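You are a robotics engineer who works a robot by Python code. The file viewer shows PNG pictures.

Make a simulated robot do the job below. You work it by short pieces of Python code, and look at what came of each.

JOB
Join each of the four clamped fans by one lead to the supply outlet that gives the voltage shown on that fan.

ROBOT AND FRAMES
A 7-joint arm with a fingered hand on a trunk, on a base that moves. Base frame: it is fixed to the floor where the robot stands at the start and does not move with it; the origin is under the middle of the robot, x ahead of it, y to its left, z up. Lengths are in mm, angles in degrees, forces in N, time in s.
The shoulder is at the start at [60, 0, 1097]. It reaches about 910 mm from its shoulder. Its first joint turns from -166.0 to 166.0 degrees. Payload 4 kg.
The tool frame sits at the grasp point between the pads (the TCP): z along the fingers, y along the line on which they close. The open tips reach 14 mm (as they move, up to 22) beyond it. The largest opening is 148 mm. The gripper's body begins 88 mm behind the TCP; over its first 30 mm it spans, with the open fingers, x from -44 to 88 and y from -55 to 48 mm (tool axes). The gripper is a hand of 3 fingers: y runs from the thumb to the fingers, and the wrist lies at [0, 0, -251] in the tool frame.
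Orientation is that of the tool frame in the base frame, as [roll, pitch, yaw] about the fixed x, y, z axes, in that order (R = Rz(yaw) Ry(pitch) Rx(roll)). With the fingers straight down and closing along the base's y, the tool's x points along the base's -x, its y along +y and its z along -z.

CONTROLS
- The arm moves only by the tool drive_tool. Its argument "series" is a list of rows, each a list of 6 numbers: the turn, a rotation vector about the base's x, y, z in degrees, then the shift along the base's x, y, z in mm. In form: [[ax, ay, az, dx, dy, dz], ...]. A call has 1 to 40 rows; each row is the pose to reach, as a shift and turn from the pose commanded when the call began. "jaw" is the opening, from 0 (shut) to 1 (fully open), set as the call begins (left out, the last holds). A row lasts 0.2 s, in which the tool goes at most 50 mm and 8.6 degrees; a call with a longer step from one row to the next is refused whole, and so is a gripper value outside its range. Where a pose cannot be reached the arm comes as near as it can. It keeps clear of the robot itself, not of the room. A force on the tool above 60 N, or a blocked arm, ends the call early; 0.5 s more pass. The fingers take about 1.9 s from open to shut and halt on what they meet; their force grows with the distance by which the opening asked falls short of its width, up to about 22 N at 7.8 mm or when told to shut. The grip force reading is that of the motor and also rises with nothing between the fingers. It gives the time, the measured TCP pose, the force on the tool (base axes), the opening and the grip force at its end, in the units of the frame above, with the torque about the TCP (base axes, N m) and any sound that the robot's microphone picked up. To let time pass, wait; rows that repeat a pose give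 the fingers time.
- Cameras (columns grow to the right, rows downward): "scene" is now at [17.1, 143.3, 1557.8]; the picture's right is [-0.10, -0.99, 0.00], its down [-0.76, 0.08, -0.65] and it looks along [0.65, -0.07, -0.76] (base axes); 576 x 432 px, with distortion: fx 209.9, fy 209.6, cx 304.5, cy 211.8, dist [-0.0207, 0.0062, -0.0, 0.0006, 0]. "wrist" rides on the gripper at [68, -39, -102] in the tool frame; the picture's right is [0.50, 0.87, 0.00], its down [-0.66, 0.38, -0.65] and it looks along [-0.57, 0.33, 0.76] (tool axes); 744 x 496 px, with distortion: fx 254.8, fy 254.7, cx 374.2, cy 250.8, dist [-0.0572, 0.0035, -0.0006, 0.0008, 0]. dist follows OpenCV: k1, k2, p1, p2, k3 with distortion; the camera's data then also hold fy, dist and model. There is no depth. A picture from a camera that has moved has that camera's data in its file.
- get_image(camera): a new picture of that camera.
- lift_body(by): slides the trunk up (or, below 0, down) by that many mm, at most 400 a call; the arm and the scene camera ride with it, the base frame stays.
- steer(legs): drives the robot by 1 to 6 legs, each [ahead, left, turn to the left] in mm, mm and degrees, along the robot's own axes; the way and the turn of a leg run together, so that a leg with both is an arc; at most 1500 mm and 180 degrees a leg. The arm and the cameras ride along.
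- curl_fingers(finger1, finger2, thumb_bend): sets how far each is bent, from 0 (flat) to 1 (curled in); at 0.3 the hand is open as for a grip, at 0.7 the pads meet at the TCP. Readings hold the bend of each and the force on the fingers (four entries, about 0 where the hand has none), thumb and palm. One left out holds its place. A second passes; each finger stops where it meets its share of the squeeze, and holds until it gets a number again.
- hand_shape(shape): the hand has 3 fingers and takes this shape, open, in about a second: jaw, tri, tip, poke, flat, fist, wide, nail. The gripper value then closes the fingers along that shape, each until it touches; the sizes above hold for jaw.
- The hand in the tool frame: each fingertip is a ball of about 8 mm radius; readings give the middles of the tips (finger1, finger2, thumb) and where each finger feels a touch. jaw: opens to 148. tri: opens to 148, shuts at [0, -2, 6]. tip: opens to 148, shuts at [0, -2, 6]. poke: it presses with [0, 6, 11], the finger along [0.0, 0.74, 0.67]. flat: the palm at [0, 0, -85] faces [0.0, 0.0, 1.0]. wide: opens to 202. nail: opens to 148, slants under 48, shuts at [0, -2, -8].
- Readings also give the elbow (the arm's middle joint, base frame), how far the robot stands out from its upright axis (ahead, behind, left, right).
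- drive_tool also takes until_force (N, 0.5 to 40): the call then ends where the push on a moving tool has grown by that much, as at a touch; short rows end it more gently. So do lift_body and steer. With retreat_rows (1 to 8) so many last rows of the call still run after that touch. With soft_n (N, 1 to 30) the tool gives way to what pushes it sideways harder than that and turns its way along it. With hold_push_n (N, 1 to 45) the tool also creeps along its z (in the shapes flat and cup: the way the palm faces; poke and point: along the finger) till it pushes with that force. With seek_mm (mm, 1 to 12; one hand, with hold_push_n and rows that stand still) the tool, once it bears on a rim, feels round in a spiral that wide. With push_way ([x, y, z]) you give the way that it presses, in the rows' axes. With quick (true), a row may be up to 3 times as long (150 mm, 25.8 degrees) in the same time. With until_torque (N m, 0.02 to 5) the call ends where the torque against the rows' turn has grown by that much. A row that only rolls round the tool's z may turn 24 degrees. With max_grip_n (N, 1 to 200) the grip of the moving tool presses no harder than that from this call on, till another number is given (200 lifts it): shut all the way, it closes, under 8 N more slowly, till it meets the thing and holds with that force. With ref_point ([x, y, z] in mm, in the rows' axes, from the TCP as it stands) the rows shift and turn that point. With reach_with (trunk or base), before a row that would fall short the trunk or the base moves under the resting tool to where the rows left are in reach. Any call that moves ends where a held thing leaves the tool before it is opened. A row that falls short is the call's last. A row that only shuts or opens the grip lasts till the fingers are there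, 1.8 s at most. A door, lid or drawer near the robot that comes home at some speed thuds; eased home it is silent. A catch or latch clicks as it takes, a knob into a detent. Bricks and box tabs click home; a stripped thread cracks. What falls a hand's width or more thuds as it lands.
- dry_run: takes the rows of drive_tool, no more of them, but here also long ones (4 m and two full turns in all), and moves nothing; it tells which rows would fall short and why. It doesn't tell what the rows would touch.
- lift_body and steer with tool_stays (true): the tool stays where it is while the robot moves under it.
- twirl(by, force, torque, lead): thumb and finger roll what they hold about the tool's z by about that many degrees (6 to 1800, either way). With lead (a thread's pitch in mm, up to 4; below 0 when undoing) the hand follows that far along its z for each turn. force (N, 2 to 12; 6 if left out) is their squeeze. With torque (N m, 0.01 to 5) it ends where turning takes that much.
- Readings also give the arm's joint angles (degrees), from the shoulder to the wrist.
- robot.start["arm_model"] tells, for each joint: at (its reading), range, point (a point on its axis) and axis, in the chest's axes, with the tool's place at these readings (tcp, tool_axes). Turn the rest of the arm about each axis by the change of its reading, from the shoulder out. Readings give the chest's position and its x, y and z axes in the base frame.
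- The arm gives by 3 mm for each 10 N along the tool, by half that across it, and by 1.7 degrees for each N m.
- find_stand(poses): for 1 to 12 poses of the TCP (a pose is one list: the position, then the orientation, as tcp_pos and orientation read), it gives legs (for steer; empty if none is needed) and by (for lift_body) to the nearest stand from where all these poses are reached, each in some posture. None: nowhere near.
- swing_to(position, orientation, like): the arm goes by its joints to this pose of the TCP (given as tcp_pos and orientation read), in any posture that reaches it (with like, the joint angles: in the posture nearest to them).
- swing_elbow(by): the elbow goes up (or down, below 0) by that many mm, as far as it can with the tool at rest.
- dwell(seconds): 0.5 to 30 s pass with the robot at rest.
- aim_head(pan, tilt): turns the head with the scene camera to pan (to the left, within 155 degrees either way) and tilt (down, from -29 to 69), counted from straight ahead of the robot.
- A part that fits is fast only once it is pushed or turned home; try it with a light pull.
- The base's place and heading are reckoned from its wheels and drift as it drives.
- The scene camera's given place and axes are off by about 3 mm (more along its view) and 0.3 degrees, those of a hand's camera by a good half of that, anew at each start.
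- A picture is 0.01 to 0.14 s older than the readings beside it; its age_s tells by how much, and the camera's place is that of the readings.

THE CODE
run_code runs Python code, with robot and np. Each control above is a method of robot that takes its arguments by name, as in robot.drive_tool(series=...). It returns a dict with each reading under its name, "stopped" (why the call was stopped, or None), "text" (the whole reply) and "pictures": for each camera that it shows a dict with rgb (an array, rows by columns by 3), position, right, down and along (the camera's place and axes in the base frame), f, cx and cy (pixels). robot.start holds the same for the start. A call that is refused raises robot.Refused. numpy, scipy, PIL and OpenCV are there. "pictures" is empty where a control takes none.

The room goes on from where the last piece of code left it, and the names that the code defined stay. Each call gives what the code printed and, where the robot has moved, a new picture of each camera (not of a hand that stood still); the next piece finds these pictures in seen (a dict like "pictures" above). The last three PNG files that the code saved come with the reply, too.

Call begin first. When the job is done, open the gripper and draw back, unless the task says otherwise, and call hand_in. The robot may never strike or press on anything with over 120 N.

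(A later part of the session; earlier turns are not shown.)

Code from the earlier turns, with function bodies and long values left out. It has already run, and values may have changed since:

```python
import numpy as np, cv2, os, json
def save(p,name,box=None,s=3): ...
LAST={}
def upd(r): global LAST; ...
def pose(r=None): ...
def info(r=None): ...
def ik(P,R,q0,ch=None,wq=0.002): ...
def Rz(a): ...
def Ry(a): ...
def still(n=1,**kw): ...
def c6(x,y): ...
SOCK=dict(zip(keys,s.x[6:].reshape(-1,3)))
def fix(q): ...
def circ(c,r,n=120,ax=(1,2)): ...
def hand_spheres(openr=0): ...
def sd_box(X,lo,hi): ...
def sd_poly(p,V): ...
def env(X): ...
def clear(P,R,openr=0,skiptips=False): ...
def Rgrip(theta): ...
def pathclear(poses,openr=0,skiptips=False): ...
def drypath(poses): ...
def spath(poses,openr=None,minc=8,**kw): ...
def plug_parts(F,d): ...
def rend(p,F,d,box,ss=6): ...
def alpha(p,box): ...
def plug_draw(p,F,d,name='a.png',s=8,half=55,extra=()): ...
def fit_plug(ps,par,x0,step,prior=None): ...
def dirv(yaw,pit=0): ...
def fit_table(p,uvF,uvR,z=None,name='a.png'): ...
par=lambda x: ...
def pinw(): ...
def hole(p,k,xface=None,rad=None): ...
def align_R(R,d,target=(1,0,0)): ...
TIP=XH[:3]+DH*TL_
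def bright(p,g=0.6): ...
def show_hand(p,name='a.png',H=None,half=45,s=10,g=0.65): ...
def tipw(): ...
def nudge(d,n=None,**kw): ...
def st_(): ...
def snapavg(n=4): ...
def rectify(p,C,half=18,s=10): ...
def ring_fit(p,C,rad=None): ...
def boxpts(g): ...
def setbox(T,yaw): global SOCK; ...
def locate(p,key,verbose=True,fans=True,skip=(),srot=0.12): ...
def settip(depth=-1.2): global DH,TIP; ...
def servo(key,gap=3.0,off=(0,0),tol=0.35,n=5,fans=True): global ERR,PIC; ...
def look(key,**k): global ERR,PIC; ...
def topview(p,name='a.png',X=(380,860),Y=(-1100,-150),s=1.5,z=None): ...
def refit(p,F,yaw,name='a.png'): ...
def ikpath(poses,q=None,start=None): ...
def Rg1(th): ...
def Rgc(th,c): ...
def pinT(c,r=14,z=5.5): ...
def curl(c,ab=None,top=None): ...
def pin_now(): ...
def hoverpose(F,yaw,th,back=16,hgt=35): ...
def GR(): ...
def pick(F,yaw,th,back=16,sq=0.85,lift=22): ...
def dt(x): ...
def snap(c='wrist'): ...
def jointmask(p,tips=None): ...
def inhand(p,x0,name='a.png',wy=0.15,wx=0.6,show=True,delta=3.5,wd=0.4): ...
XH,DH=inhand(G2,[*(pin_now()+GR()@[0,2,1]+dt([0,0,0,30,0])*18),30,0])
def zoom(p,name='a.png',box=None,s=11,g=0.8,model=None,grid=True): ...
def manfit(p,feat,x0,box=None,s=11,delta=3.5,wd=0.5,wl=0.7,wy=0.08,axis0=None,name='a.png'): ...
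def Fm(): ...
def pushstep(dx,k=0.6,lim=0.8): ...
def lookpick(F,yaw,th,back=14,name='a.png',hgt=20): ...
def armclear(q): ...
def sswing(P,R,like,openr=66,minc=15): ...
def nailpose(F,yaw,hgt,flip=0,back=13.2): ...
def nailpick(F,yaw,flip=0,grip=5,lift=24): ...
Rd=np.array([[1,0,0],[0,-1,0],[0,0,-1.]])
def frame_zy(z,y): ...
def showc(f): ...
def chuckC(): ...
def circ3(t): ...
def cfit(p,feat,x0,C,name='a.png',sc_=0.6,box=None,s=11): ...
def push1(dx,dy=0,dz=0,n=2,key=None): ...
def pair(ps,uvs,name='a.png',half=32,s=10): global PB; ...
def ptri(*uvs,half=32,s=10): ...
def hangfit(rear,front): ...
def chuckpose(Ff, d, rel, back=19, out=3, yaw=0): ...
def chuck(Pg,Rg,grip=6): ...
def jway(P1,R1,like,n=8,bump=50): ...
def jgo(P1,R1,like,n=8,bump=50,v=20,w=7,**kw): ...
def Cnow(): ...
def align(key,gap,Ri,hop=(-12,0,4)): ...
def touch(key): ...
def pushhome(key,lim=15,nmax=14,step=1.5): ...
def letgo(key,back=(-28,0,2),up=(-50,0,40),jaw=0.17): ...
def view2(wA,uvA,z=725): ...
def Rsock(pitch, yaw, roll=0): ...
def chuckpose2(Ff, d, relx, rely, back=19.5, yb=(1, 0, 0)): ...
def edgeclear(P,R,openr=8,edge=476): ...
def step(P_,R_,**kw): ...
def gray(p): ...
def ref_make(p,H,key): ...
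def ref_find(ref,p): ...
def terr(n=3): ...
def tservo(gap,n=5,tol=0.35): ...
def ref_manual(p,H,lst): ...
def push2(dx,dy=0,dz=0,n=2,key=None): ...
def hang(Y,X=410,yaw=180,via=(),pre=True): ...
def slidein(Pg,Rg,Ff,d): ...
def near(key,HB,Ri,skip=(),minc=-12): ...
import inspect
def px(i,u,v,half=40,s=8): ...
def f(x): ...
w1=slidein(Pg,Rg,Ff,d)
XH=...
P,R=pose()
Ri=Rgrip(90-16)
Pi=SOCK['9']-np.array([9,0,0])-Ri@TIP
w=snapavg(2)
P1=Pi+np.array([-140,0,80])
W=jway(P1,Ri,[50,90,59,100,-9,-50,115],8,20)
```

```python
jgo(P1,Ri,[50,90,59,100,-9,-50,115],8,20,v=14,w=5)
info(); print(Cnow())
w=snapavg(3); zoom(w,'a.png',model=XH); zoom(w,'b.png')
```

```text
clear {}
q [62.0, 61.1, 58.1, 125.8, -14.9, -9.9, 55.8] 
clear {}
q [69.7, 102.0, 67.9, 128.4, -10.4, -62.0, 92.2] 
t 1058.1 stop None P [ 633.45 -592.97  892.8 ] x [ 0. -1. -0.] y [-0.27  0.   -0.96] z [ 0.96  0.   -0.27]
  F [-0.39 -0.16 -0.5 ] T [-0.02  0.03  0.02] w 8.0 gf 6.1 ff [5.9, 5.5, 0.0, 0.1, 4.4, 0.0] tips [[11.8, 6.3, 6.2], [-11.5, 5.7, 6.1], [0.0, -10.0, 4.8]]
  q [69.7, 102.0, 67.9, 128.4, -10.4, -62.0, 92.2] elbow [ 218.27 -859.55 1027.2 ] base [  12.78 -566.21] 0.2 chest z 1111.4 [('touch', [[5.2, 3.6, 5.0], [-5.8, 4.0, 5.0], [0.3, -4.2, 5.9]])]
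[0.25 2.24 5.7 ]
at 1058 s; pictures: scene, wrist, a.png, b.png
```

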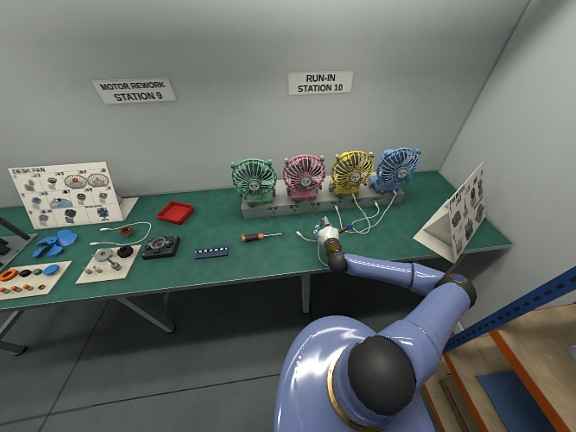

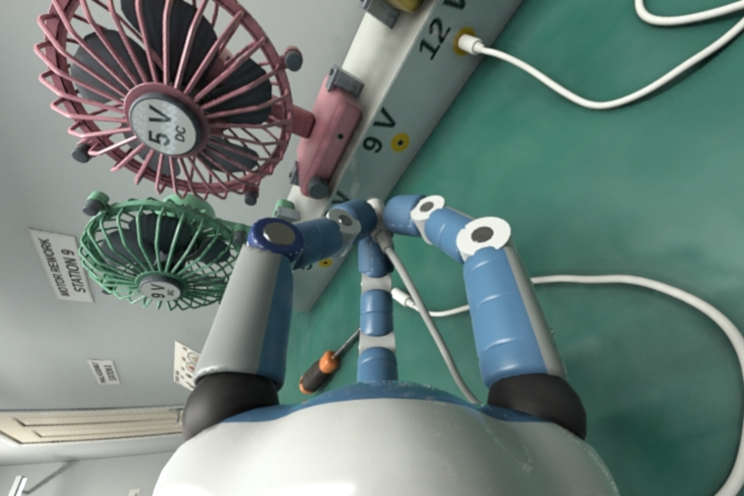

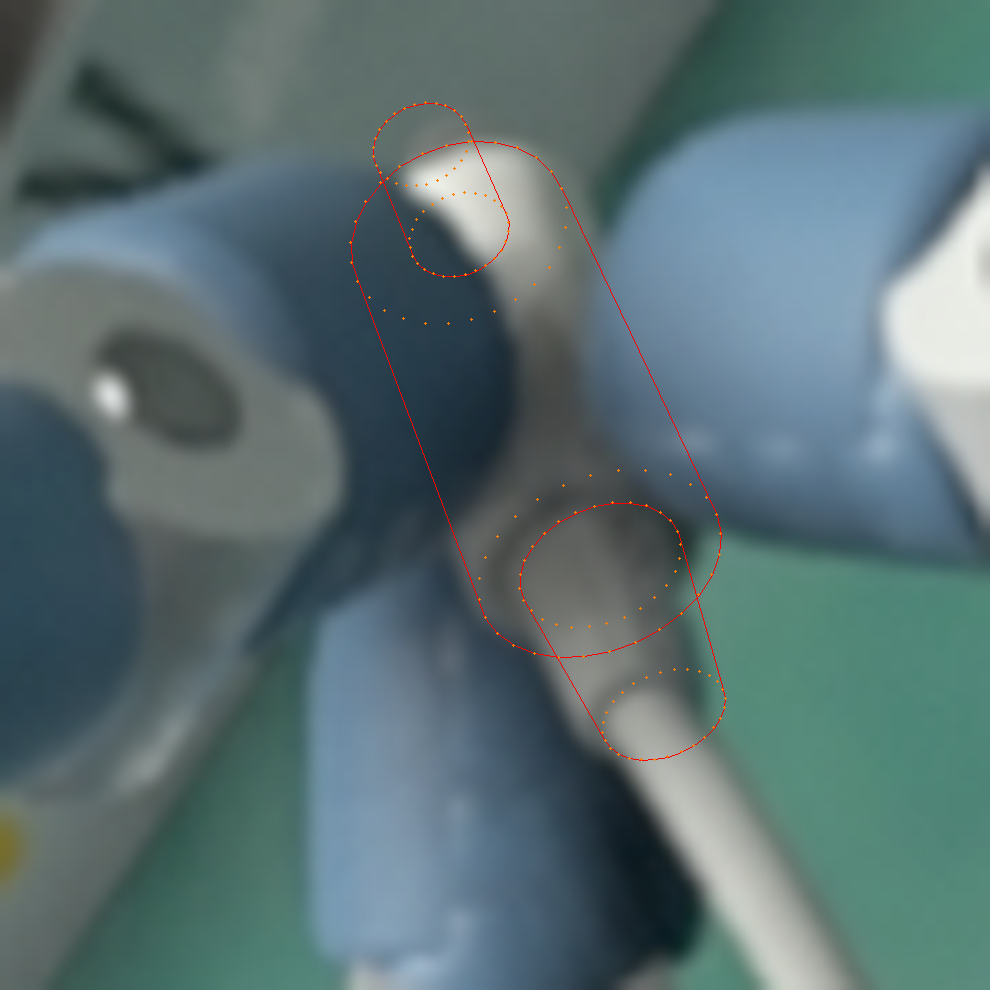

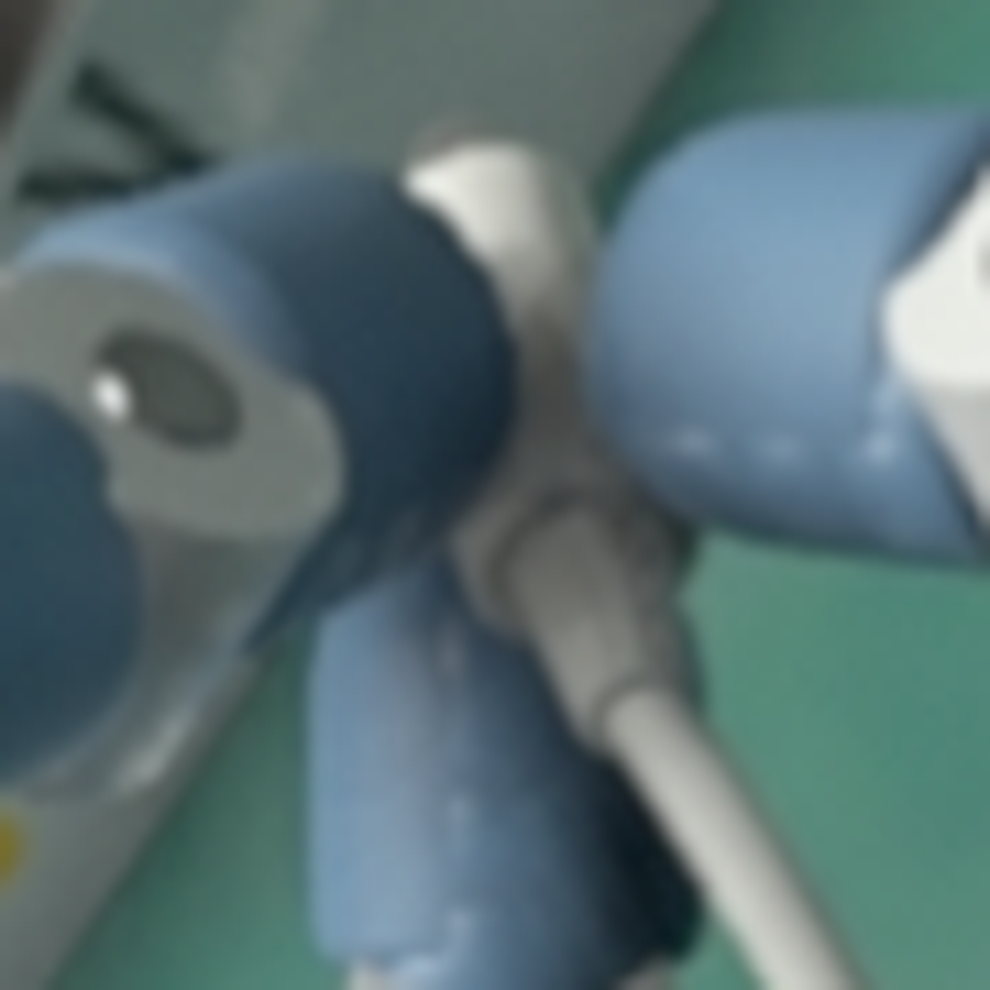

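```python
w=snapavg(2); H9=locate(w,'9',skip=('12','24','Y','B','6'))
spath([(Pi+np.array([-60,0,25]),Ri),(Pi+np.array([-22,0,5]),Ri)],v=10,w=3,minc=4,quiet=True)
still(5,jaw=0,max_grip_n=14); upd(robot.dwell(seconds=1.0))
info(); print(Cnow())
w=snapavg(4); H9=locate(w,'9',skip=('12','24','Y','B')); zoom(w,'b.png'); zoom(w,'a.png',model=XH)
```

```text
seen ['9', 'P'] H [ 815.85 -593.16  807.94] sd [1.17 0.34 0.61] res [ 0.01 -0.04 -0.15  0.09]
clear {'bench': 17.3, 'box': 46.4}
t 1063.6 stop None P [ 748.44 -595.59  820.4 ] x [-0. -1. -0.] y [-0.28  0.   -0.96] z [ 0.96  0.   -0.28]
  F [ 0.2   0.46 -1.1 ] T [-0.01 -0.01  0.  ] w 7.6 gf 14.1 ff [12.3, 13.4, 0.1, 0.0, 10.9, 0.0] tips [[11.1, 5.2, 5.0], [-10.5, 5.0, 5.2], [0.6, -8.8, 4.8]]
  q [53.0, 104.0, 66.0, 97.5, -14.7, -48.6, 104.1] elbow [ 292.46 -801.83 1015.6 ] base [  12.78 -566.21] 0.2 chest z 1111.8 [('touch', [[5.5, 3.9, 4.6], [-4.6, 4.3, 5.1], [0.5, -3.4, 5.9]])]
[0.33 2.34 5.  ]
 seen ['6', '9', 'P'] H [ 813.43 -594.26  809.88] sd [0.45 0.24 0.21] res [ 0.48 -0.34 -0.16  0.12 -0.02 -0.05]
at 1064 s; pictures: scene, wrist, b.png, a.png
```

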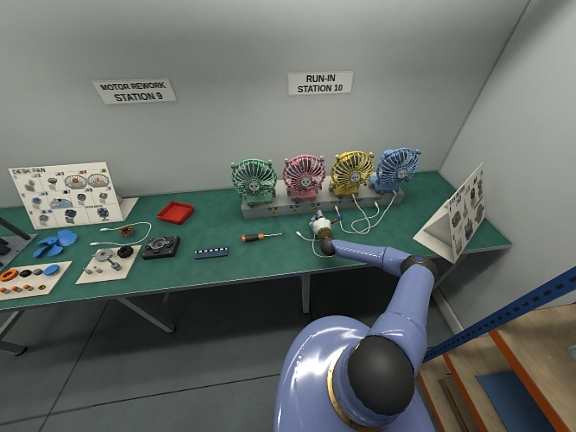

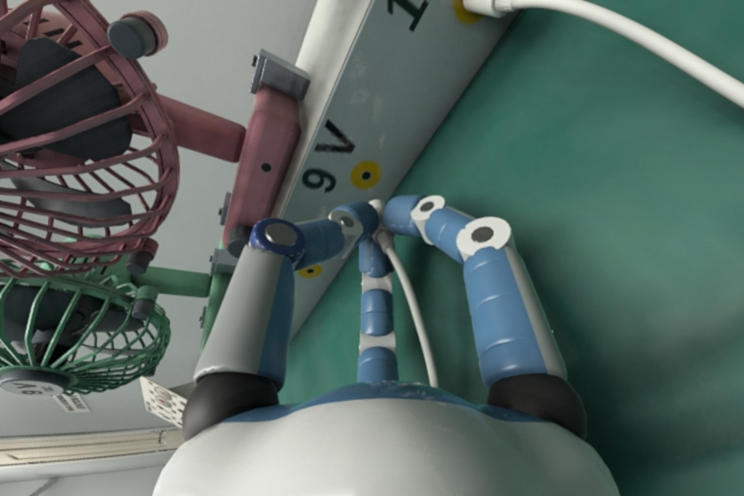

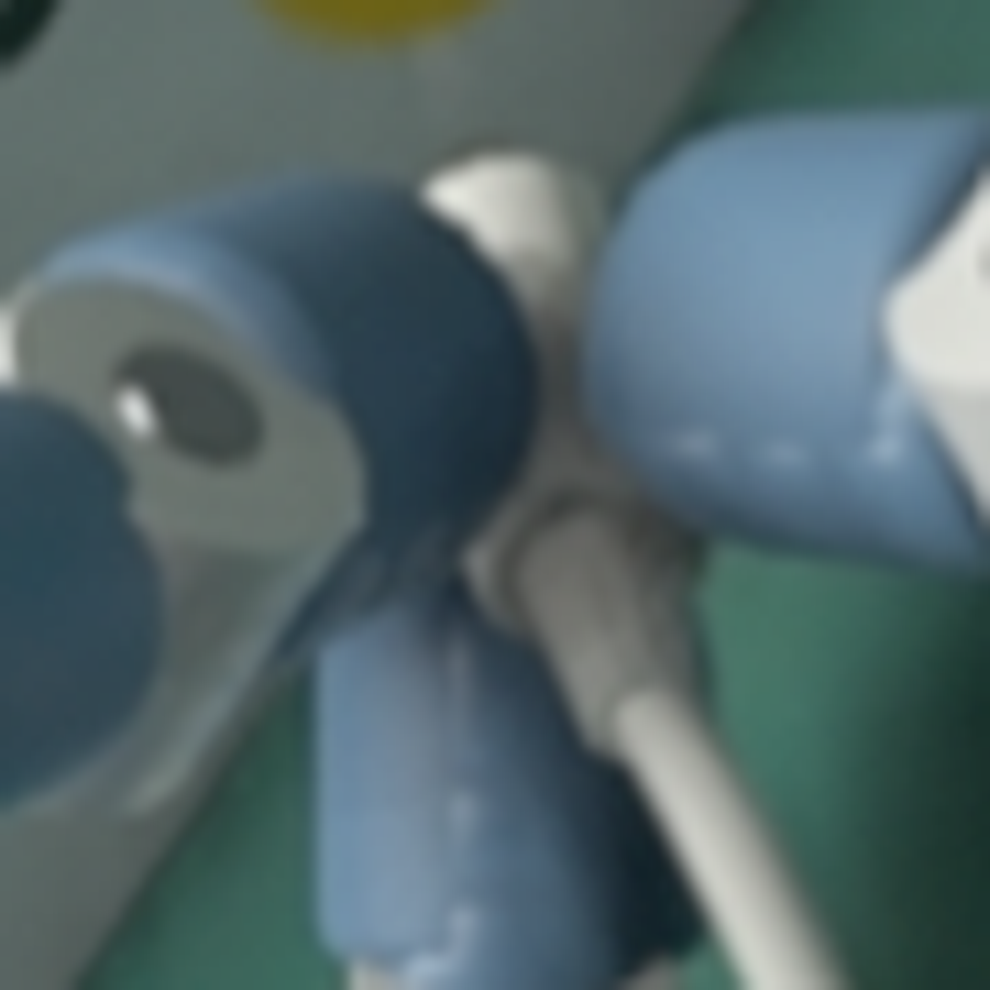

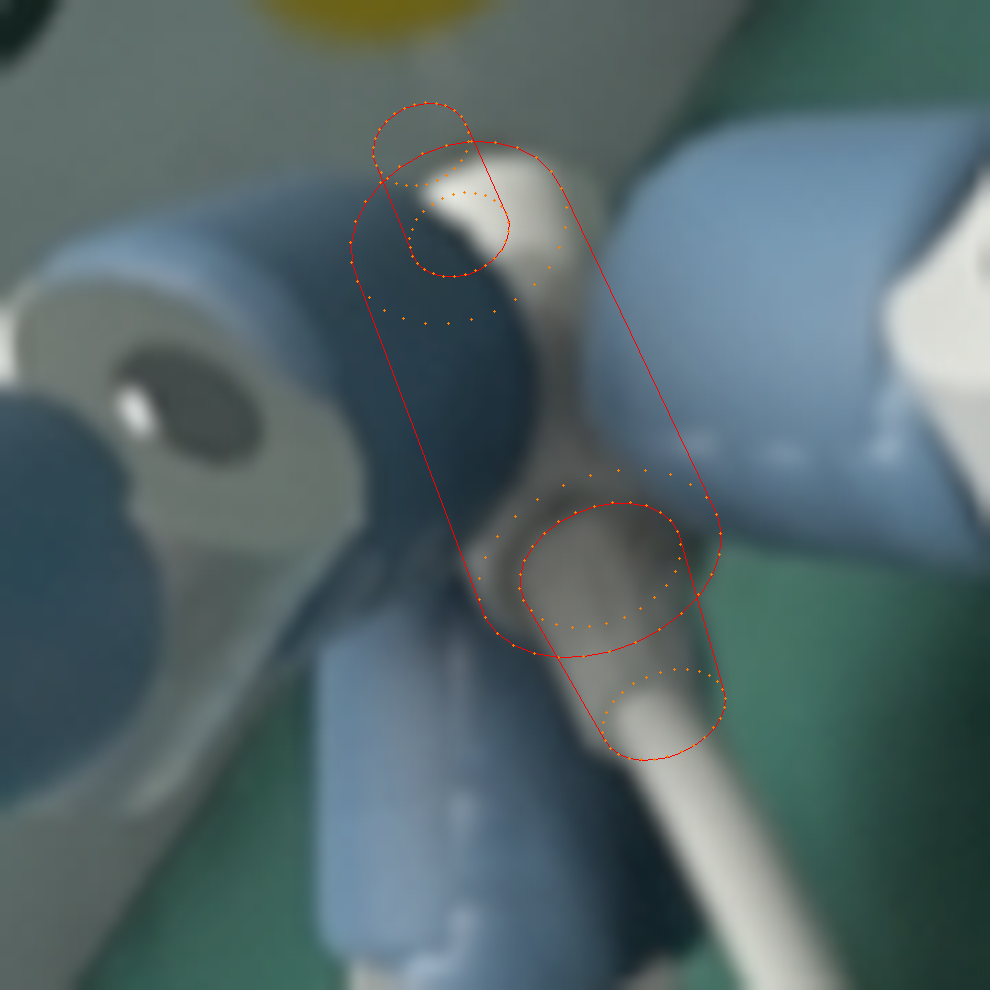

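```python
XH=cfit(w,{'front':[(432,180),(470,160),(510,153),(550,161),(590,188)],'rear':[(464,565),(488,612),(520,636),(702,540)],'relc':[(645,712)]},XH,Cnow()); settip(0); print(TIP,DH)
for pt in (8,10,12,14):
    Rr_=Rgrip(90-pt); Pp=SOCK['9']+np.array([8,0,0])-Rr_@TIP; print(pt,Pp.round(1),clear(Pp,Rr_),(Rr_@DH).round(3))
```

```text
fit [-0.63 -1.12 26.56 10.06 -1.64] sd [0.36 0.28 0.69 0.65 0.59] rms 1.09 axis res [-0.33  0.36] world d [ 0.99  0.03 -0.11]
[-0.87 -2.61 34.93] [-0.03 -0.17  0.98]
8 [ 789.1 -593.3  811.8] {'bench': 4.7, 'box': 10.4, 'foot': 37.8} [1.   0.03 0.04]
10 [ 789.2 -593.3  813. ] {'bench': 7.5, 'box': 9.8, 'foot': 36.7} [1.   0.03 0.  ]
12 [ 789.3 -593.3  814.2] {'bench': 10.2, 'box': 9.1, 'foot': 35.6} [ 1.    0.03 -0.03]
14 [ 789.5 -593.3  815.4] {'bench': 13.0, 'box': 8.4, 'foot': 34.5} [ 1.    0.03 -0.07]
at 1064 s; pictures: a.png
```

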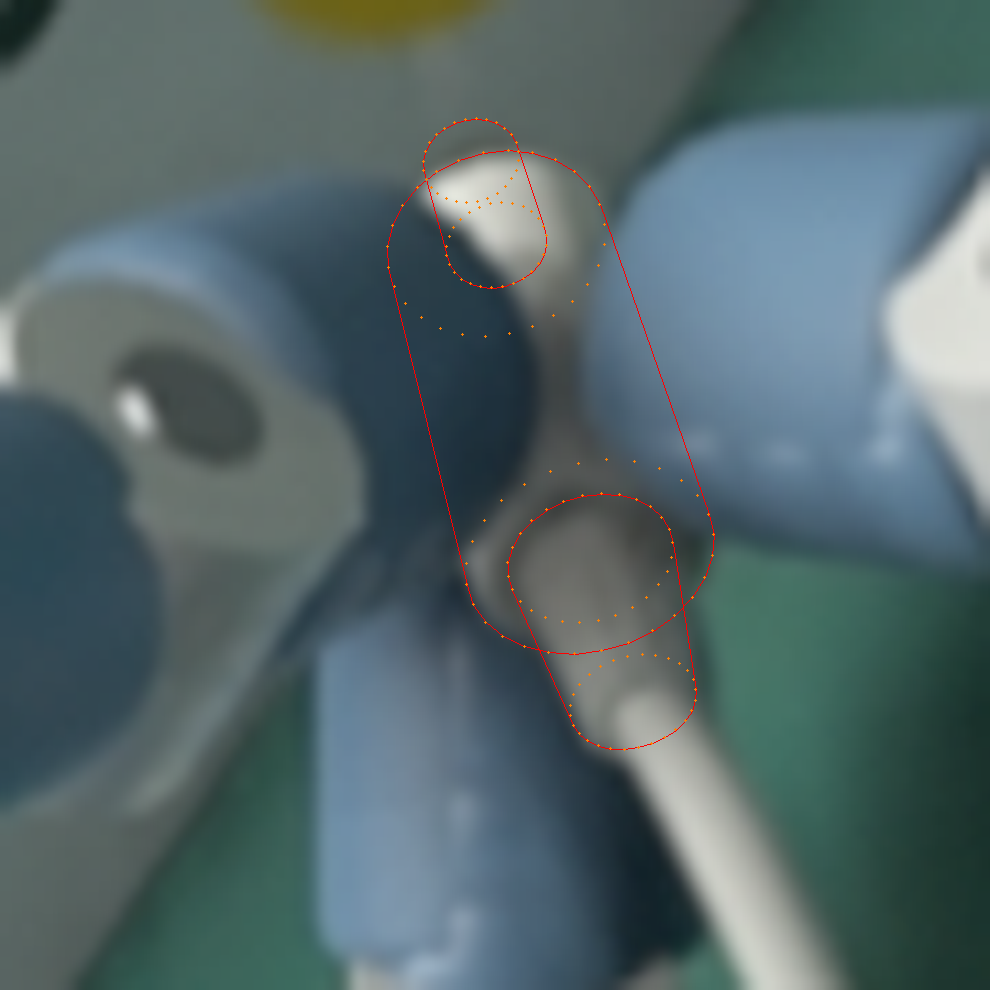

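```python
Ri=Rz(-1)@Rgrip(90-11.5)
w=align('9',6,Ri)
zoom(w,'a.png',model=XH)
```

```text
clear {'bench': 9.5, 'box': 26.3, 'foot': 49.9}
  tip-hole [-6.37  1.95 -0.51]
  tip-hole [-5.64  0.6  -0.54]
  tip-hole [-6.22 -0.74  0.59]
t 1065.9 stop None P [ 773.94 -593.64  814.  ] x [-0.02 -1.    0.  ] y [-0.2   0.   -0.98] z [ 0.98 -0.02 -0.2 ]
  F [ 0.22 -0.75  0.1 ] T [0.01 0.01 0.01] w 7.8 gf 14.0 ff [12.6, 13.5, 0.1, 0.0, 10.8, 0.0] tips [[11.1, 5.2, 5.0], [-10.5, 5.0, 5.2], [0.6, -8.8, 4.8]]
  q [47.6, 103.3, 63.0, 90.2, -22.0, -50.0, 114.6] elbow [ 316.05 -784.5  1014.6 ] base [  12.78 -566.21] 0.2 chest z 1107.5 [('touch', [[5.6, 4.1, 4.4], [-4.8, 3.8, 5.1], [0.4, -4.1, 5.8]])]
[0.33 2.34 5.  ]
at 1066 s; pictures: scene, wrist, b.png, a.png
```

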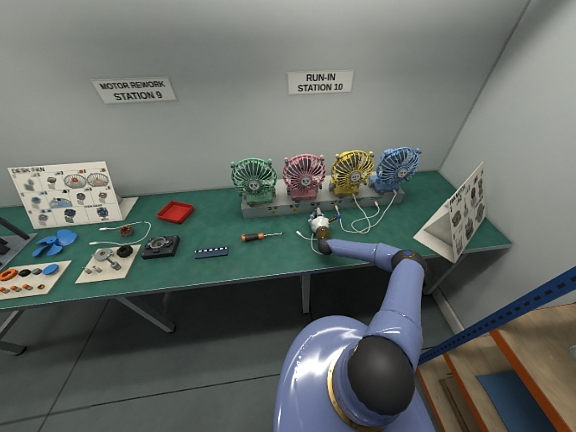

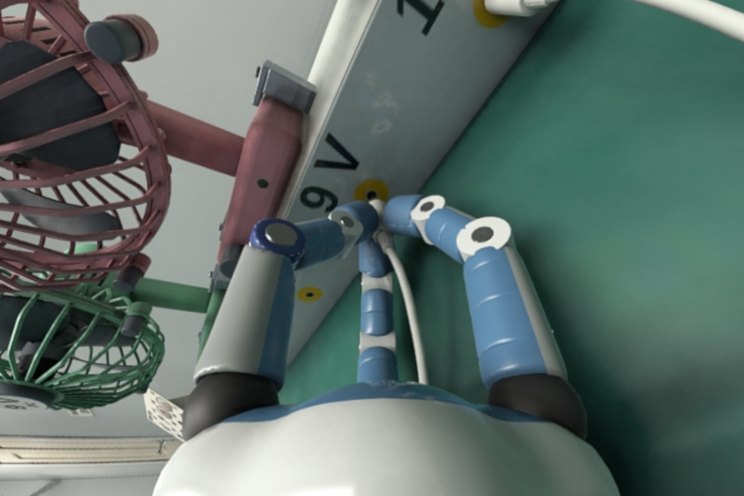

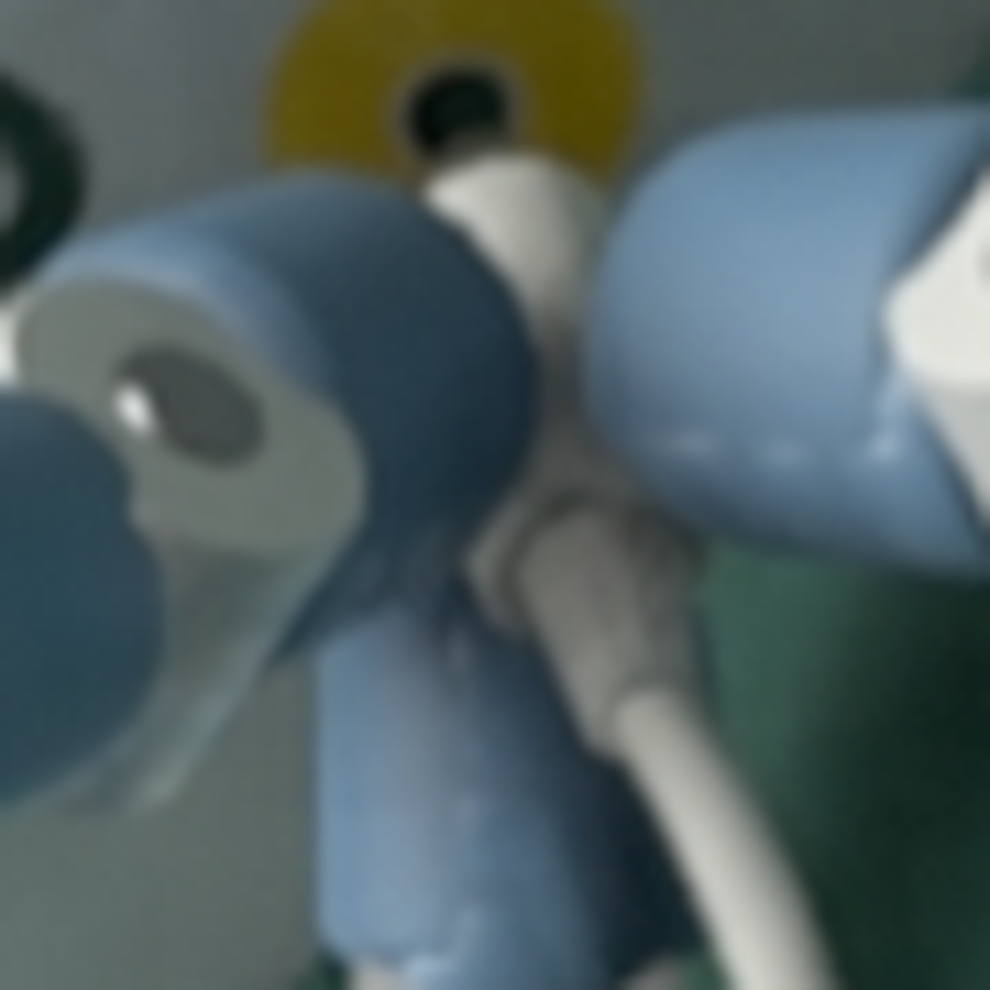

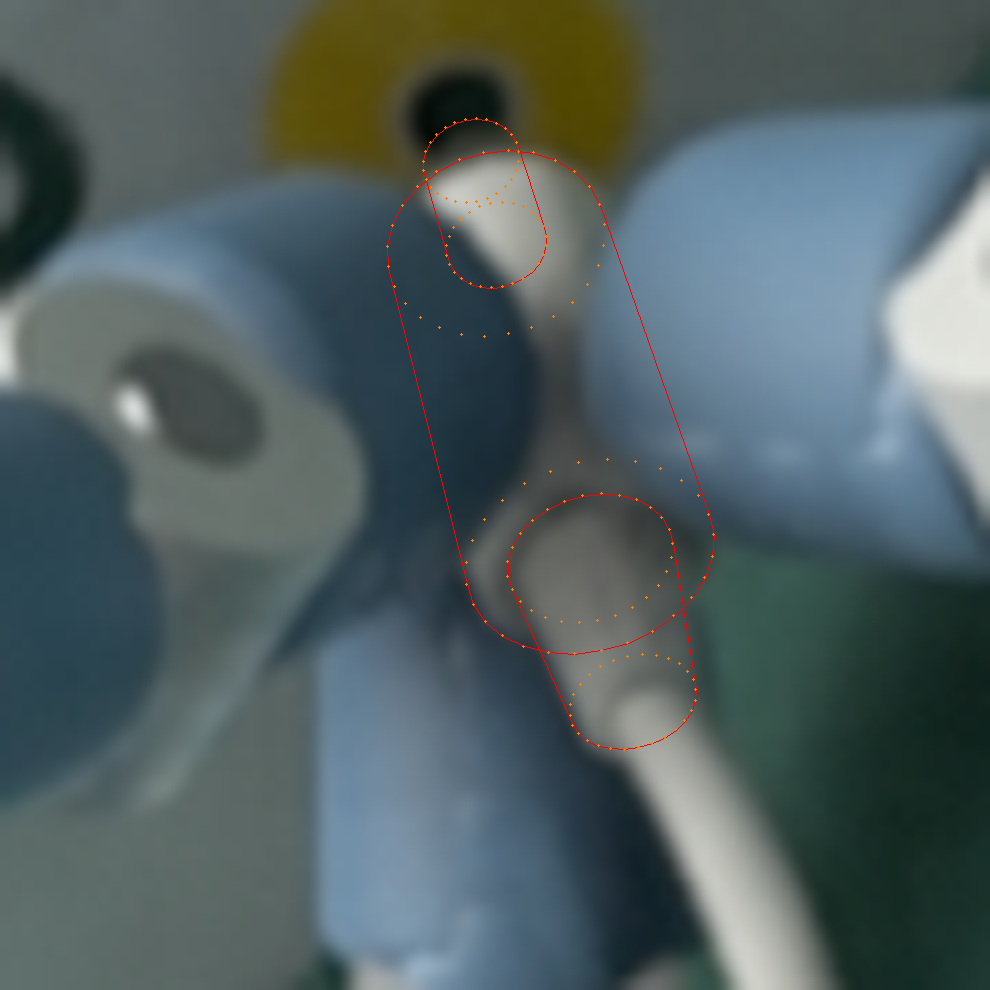

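```python
touch('9')
```

```text
tip-hole [-6.25 -0.76  0.6 ]
  tip-hole [-1.95  0.44 -0.08]
  tip-hole [-2.04  0.39 -0.01]
  tip-hole [-1.89 -0.31  0.71]
t 1069.9 tip [ 815.52 -592.84  809.45] F [-0.51  0.33  0.9 ] T [ 0.01 -0.01  0.  ] ff [13.8, 14.2, 0.0, 0.0, 10.2, 0.0] pin [0.35 6.35 5.8 ] 21.7 stopped in row 9: the force on []
  tip-hole [ 1.44  0.25 -0.08]
at 1070 s; pictures: scene, wrist, b.png, c.png
```

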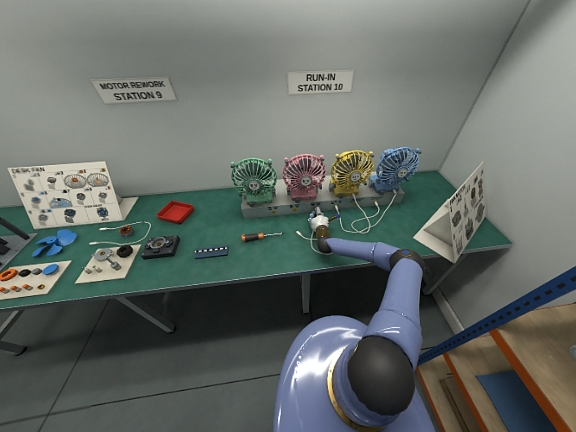

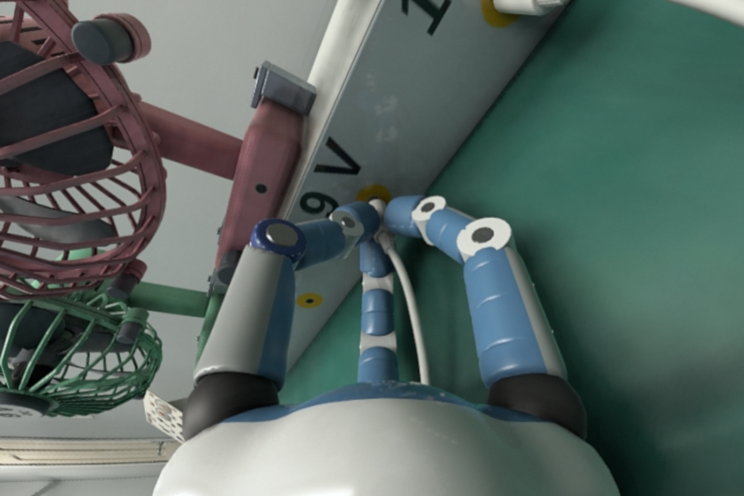

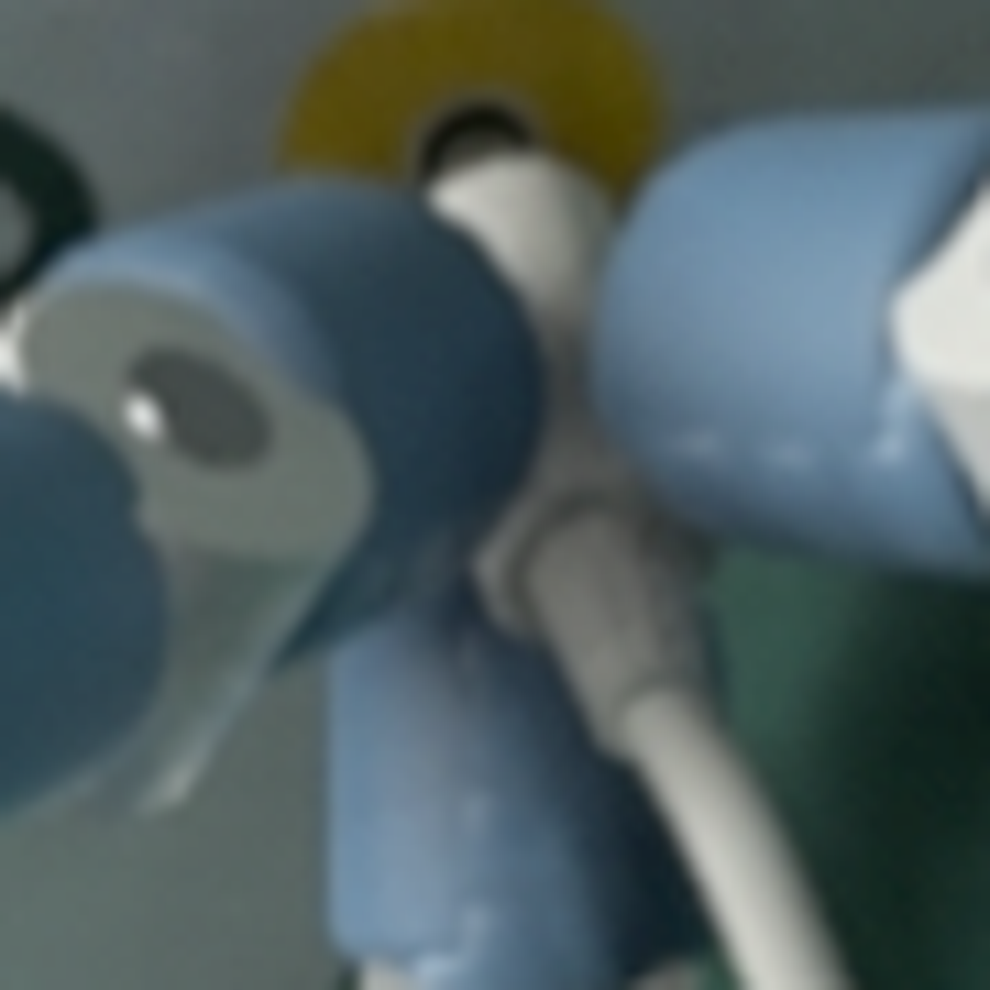

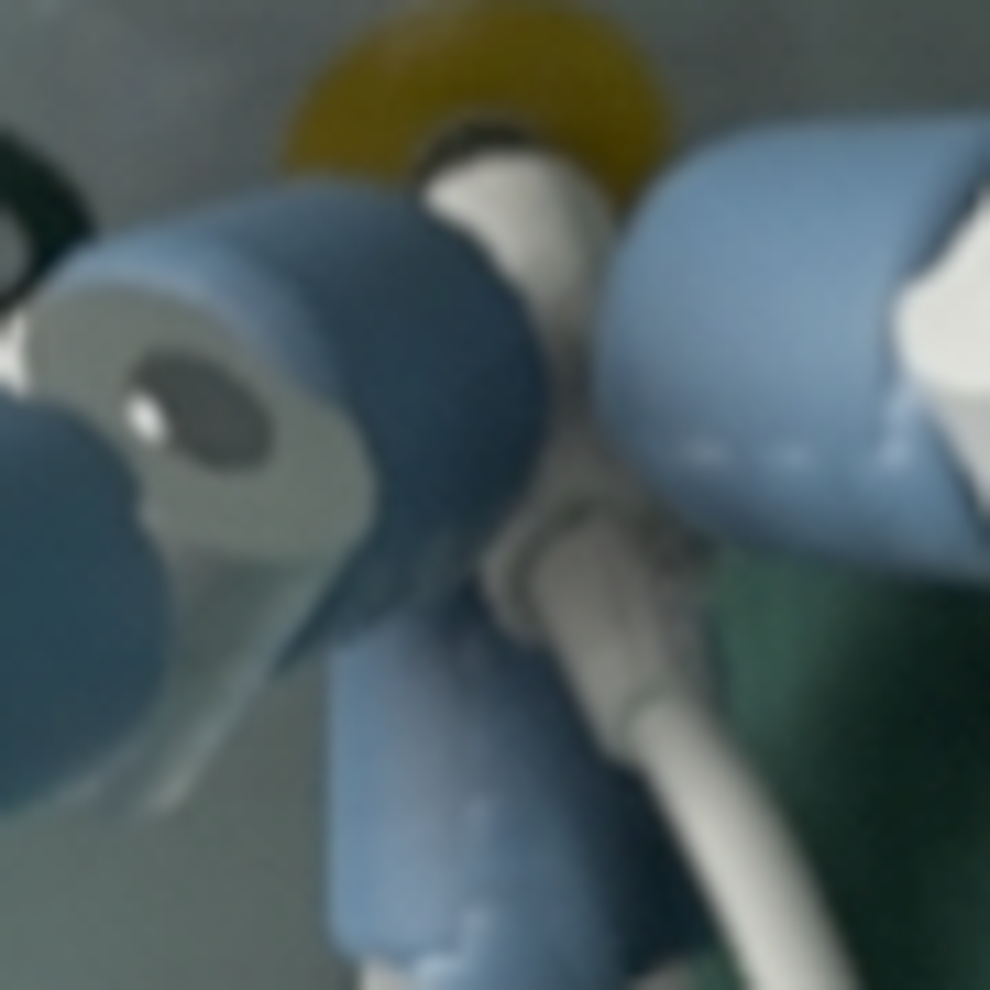

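```python
print(pushhome('9'))
```

```text
F [-2.1  0.1 -0.1] depth [1.4 0.  0.5] ff [13.9, 14.4] 10.1  
F [-4.6  0.5  0.5] depth [2.5 0.1 0.3] ff [14.1, 15.0] 10.4  
F [-5.2 -0.2  0.2] depth [3.4 0.2 0.9] ff [14.6, 15.1] 10.3  
F [-7.7 -0.7 -0.4] depth [4.4 0.4 0.5] ff [15.2, 15.8] 10.4  
F [-8.6 -0.3 -0. ] depth [4.8 0.4 0.5] ff [15.7, 16.1] 10.4  
F [-10.2  -0.3   0. ] depth [5.5 0.4 0.5] ff [16.0, 16.2] 11.0  
F [-7.8 -0.3  0.5] depth [8.8 0.  0.3] ff [15.4, 16.0] 10.6  snap
F [-9.  -0.2  0.8] depth [ 9.2 -0.5  0.6] ff [15.6, 16.4] 10.8  
F [-10.5  -0.3   0.9] depth [ 9.4 -0.5  0.9] ff [15.8, 16.5] 11.2  
F [-15.   -0.2   0.9] depth [10.4 -0.4  1.1] ff [16.6, 17.6] 12.4  
True
at 1082 s; pictures: scene, wrist, c.png
```

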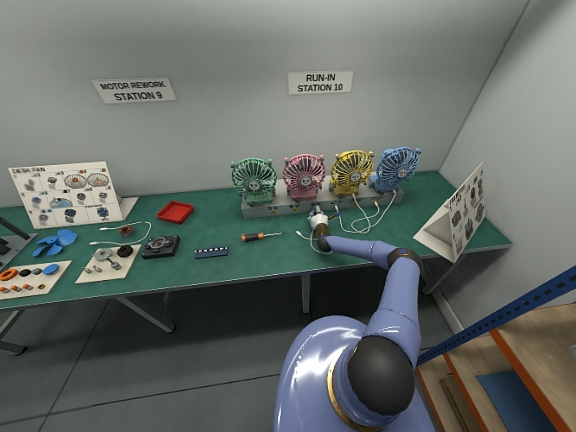

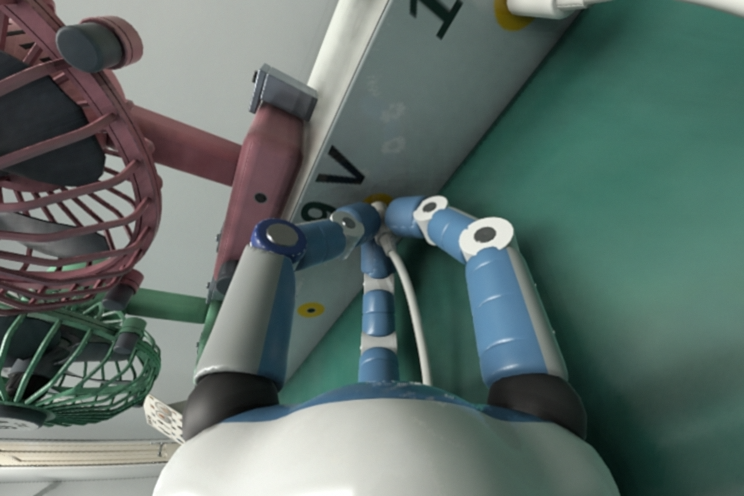

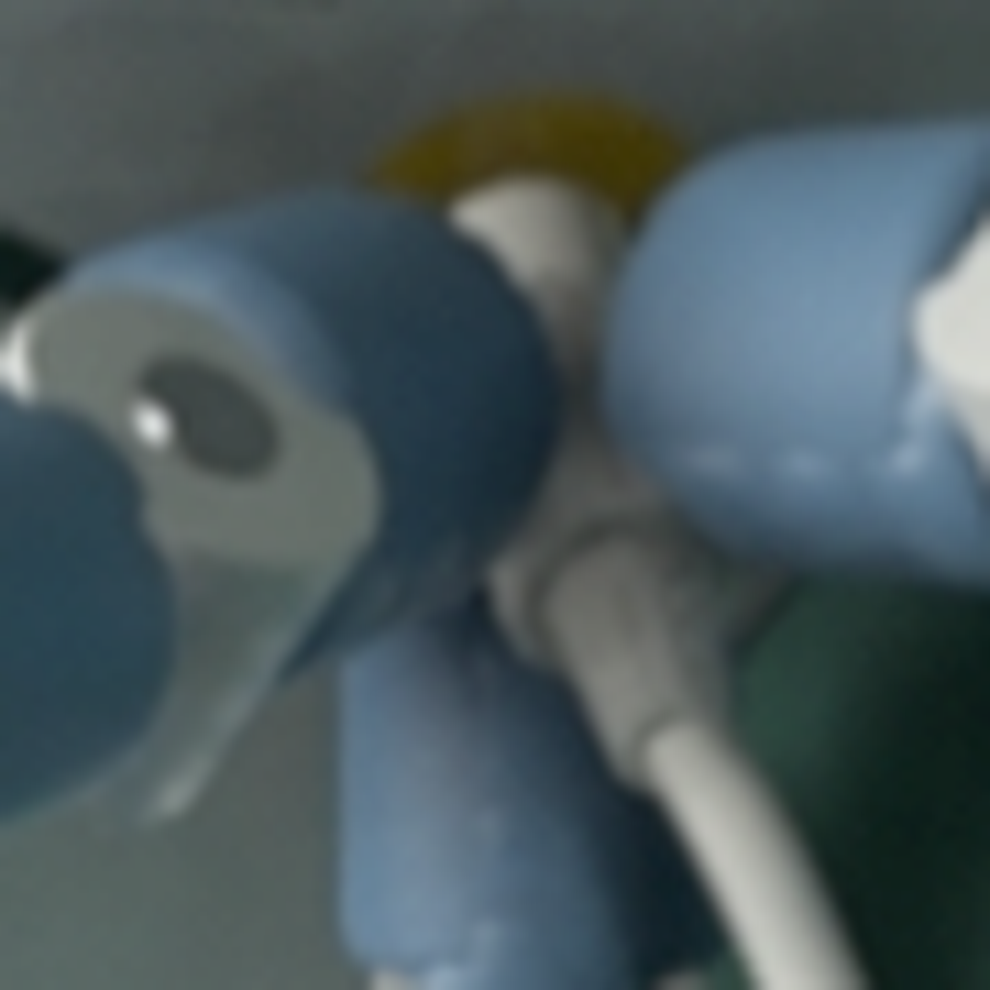

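```python
letgo('9')
info()
w=snapavg(2); save(w,'a.png',s=2)
```

```text
F [-7.3  0.1  0.6] depth  ff [15.0, 15.9] 10.7  
F [-3.5 -0.4  0.1] depth  ff [14.5, 15.0] 9.9  
F [-3.4 -0.3  0.4] depth  ff [14.5, 15.0] 9.8  
F [-0.3  0.   0.7] depth  ff [13.8, 14.5] 9.6  
F [ 1.6 -0.1  1.6] depth  ff [13.4, 13.0] 9.4  
F [ 1.9 -0.6  1.3] depth [ 8.7 -0.3  0.2] ff [13.6, 13.0] 9.4  
F [-1.9 -0.4  3.1] depth  ff [13.5, 13.2] 10.7  
t 1097.2 stop None P [ 740.9 -593.9  854.5] x [-0.02 -1.    0.01] y [-0.2  -0.   -0.98] z [ 0.98 -0.02 -0.2 ]
  F [ 0.63  0.71 -0.4 ] T [0.01 0.01 0.01] w 24.8 gf 0.0 ff [0.0, 0.1, 0.0, 0.1, 0.0, 0.0] tips [[18.4, 10.1, 5.5], [-17.3, 10.9, 6.1], [0.4, -21.2, 6.3]]
  q [52.6, 98.4, 63.3, 102.6, -17.3, -55.2, 110.4] elbow [ 300.68 -811.86 1044.1 ] base [  12.78 -566.21] 0.2 chest z 1108.2 []
t 1097.2 stop None P [ 740.9 -593.9  854.5] x [-0.02 -1.    0.01] y [-0.2  -0.   -0.98] z [ 0.98 -0.02 -0.2 ]
  F [ 0.63  0.71 -0.4 ] T [0.01 0.01 0.01] w 24.8 gf 0.0 ff [0.0, 0.1, 0.0, 0.1, 0.0, 0.0] tips [[18.4, 10.1, 5.5], [-17.3, 10.9, 6.1], [0.4, -21.2, 6.3]]
  q [52.6, 98.4, 63.3, 102.6, -17.3, -55.2, 110.4] elbow [ 300.68 -811.86 1044.1 ] base [  12.78 -566.21] 0.2 chest z 1108.2 []
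at 1097 s; pictures: scene, wrist, a.png
```

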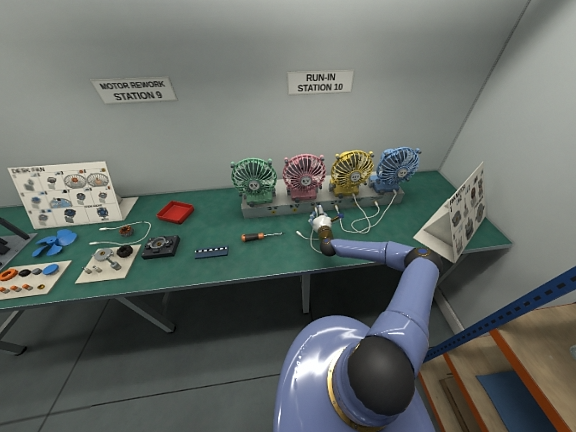

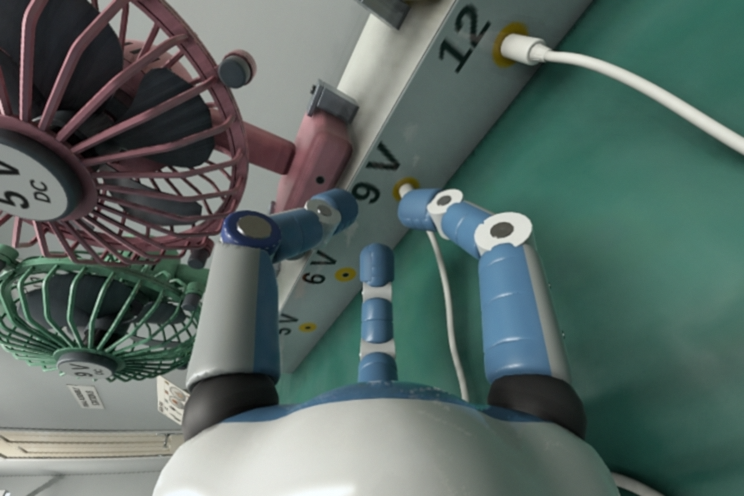

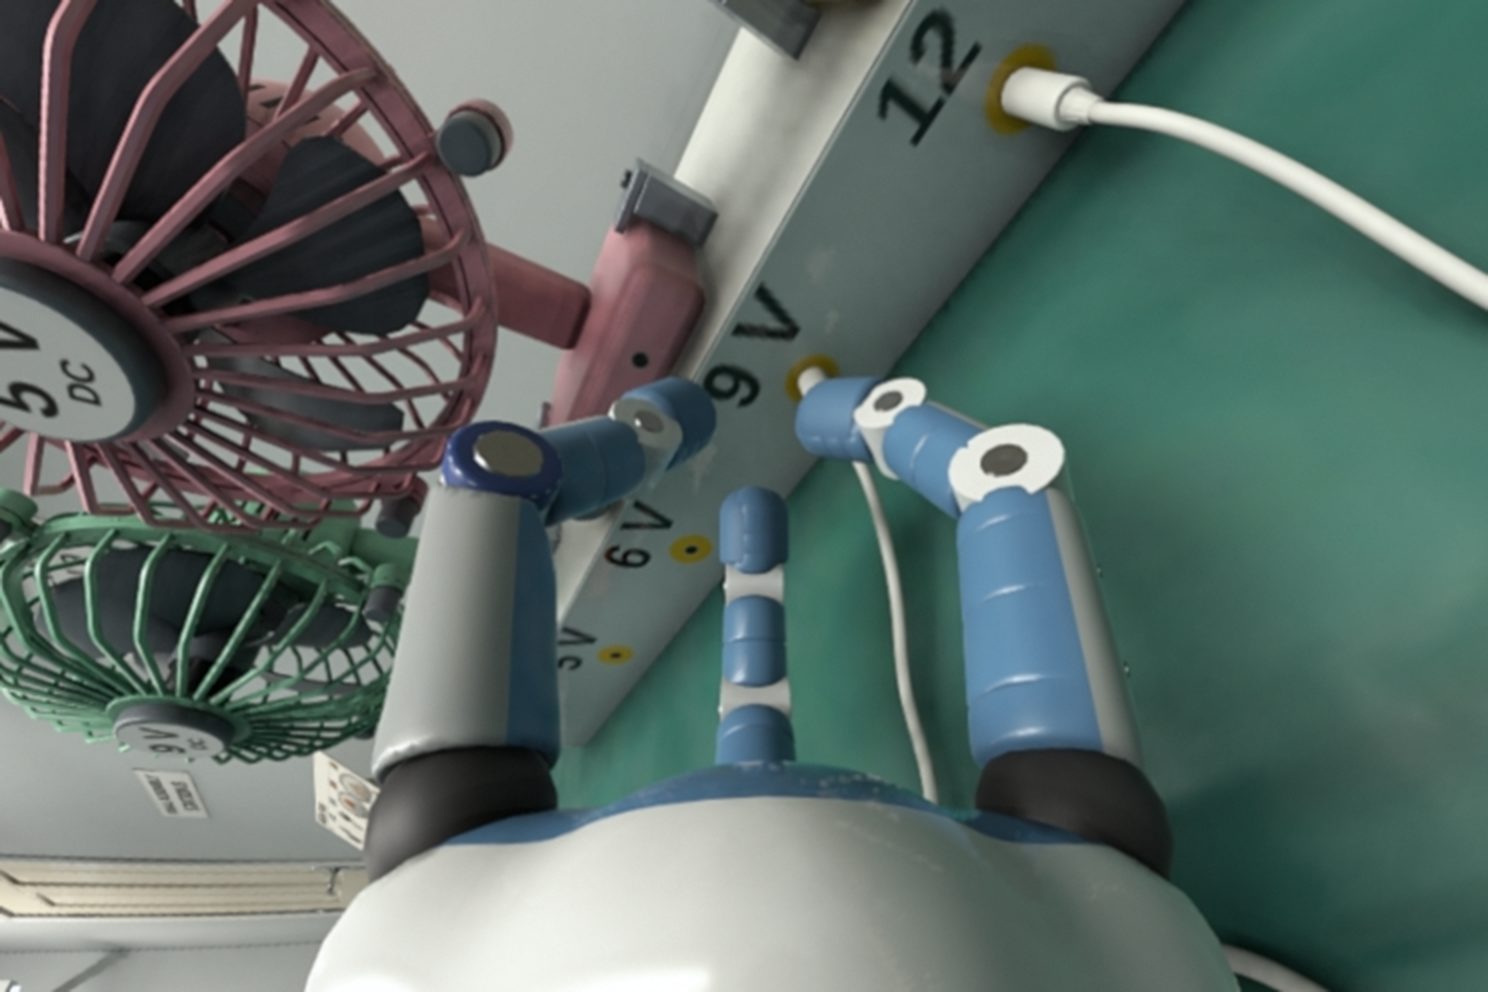

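```python
P,R=pose()
spath([(np.array([620,-594,930.]),R)],v=15,quiet=True)
W=jway(np.array([480,-560,1000.]),Rz(90)@Rd,[58,38,49,122,-45,41,22],8,20)
for P_,R_ in W: print(P_.round(),clear(P_,R_))
jgo(np.array([480,-560,1000.]),Rz(90)@Rd,[58,38,49,122,-45,41,22],8,20,v=25,w=8)
info(); print({k:LAST[k] for k in LAST if 'stand' in k or 'out' in k})
sc=snap('scene'); topview(sc,'a.png',X=(400,1000),Y=(-1150,650),s=0.9)
print([k for k in LAST])
```

```text
clear {'bench': 57.2}
[ 632. -545.  952.] {}
[ 630. -503.  964.] {}
[ 616. -473.  966.] {}
[ 592. -459.  962.] {}
[ 565. -465.  956.] {}
[ 537. -487.  957.] {}
[ 508. -521.  970.] {}
[ 480. -560. 1000.] {}
clear {}
q [58.8, 56.4, 65.3, 122.5, -32.8, -3.5, 80.5] 
clear {}
q [57.6, 42.1, 79.7, 111.8, -45.5, 67.1, 40.6] 
t 1105.4 stop None P [ 478.37 -560.2  1001.2 ] x [0. 1. 0.] y [ 1. -0.  0.] z [ 0.  0. -1.]
  F [ 0.29 -0.34 -0.9 ] T [ 0.02 -0.02  0.  ] w 24.8 gf 0.0 ff [0.1, 0.0, 0.0, 0.1, 0.0, 0.0] tips [[18.4, 10.1, 5.5], [-17.3, 10.9, 6.1], [0.4, -21.2, 6.3]]
  q [57.6, 42.1, 79.7, 111.8, -45.5, 67.1, 40.6] elbow [ 226.1  -744.07 1355.1 ] base [  12.78 -566.21] 0.2 chest z 1107.6 []
{"joints allow a turn about the tool's z of": [160.0, -230.0], 'stands out': [519.0, 315.0, 326.0, 327.0]}
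['stopped', 'text', 'time_s', 'tcp_pos', 'orientation', 'wrist_force', 'wrist_torque', 'grip_width', 'grip_force', 'shape', 'bend', 'finger forces', 'fingertips', 'joint angles', 'elbow', "joints allow a turn about the tool's z of", 'trunk travel left (down, up)', 'robot x, y, heading', 'stands out', 'chest position', 'chest axes', 'head pan, tilt', 'pictures']
at 1105 s; pictures: scene, wrist, a.png
```

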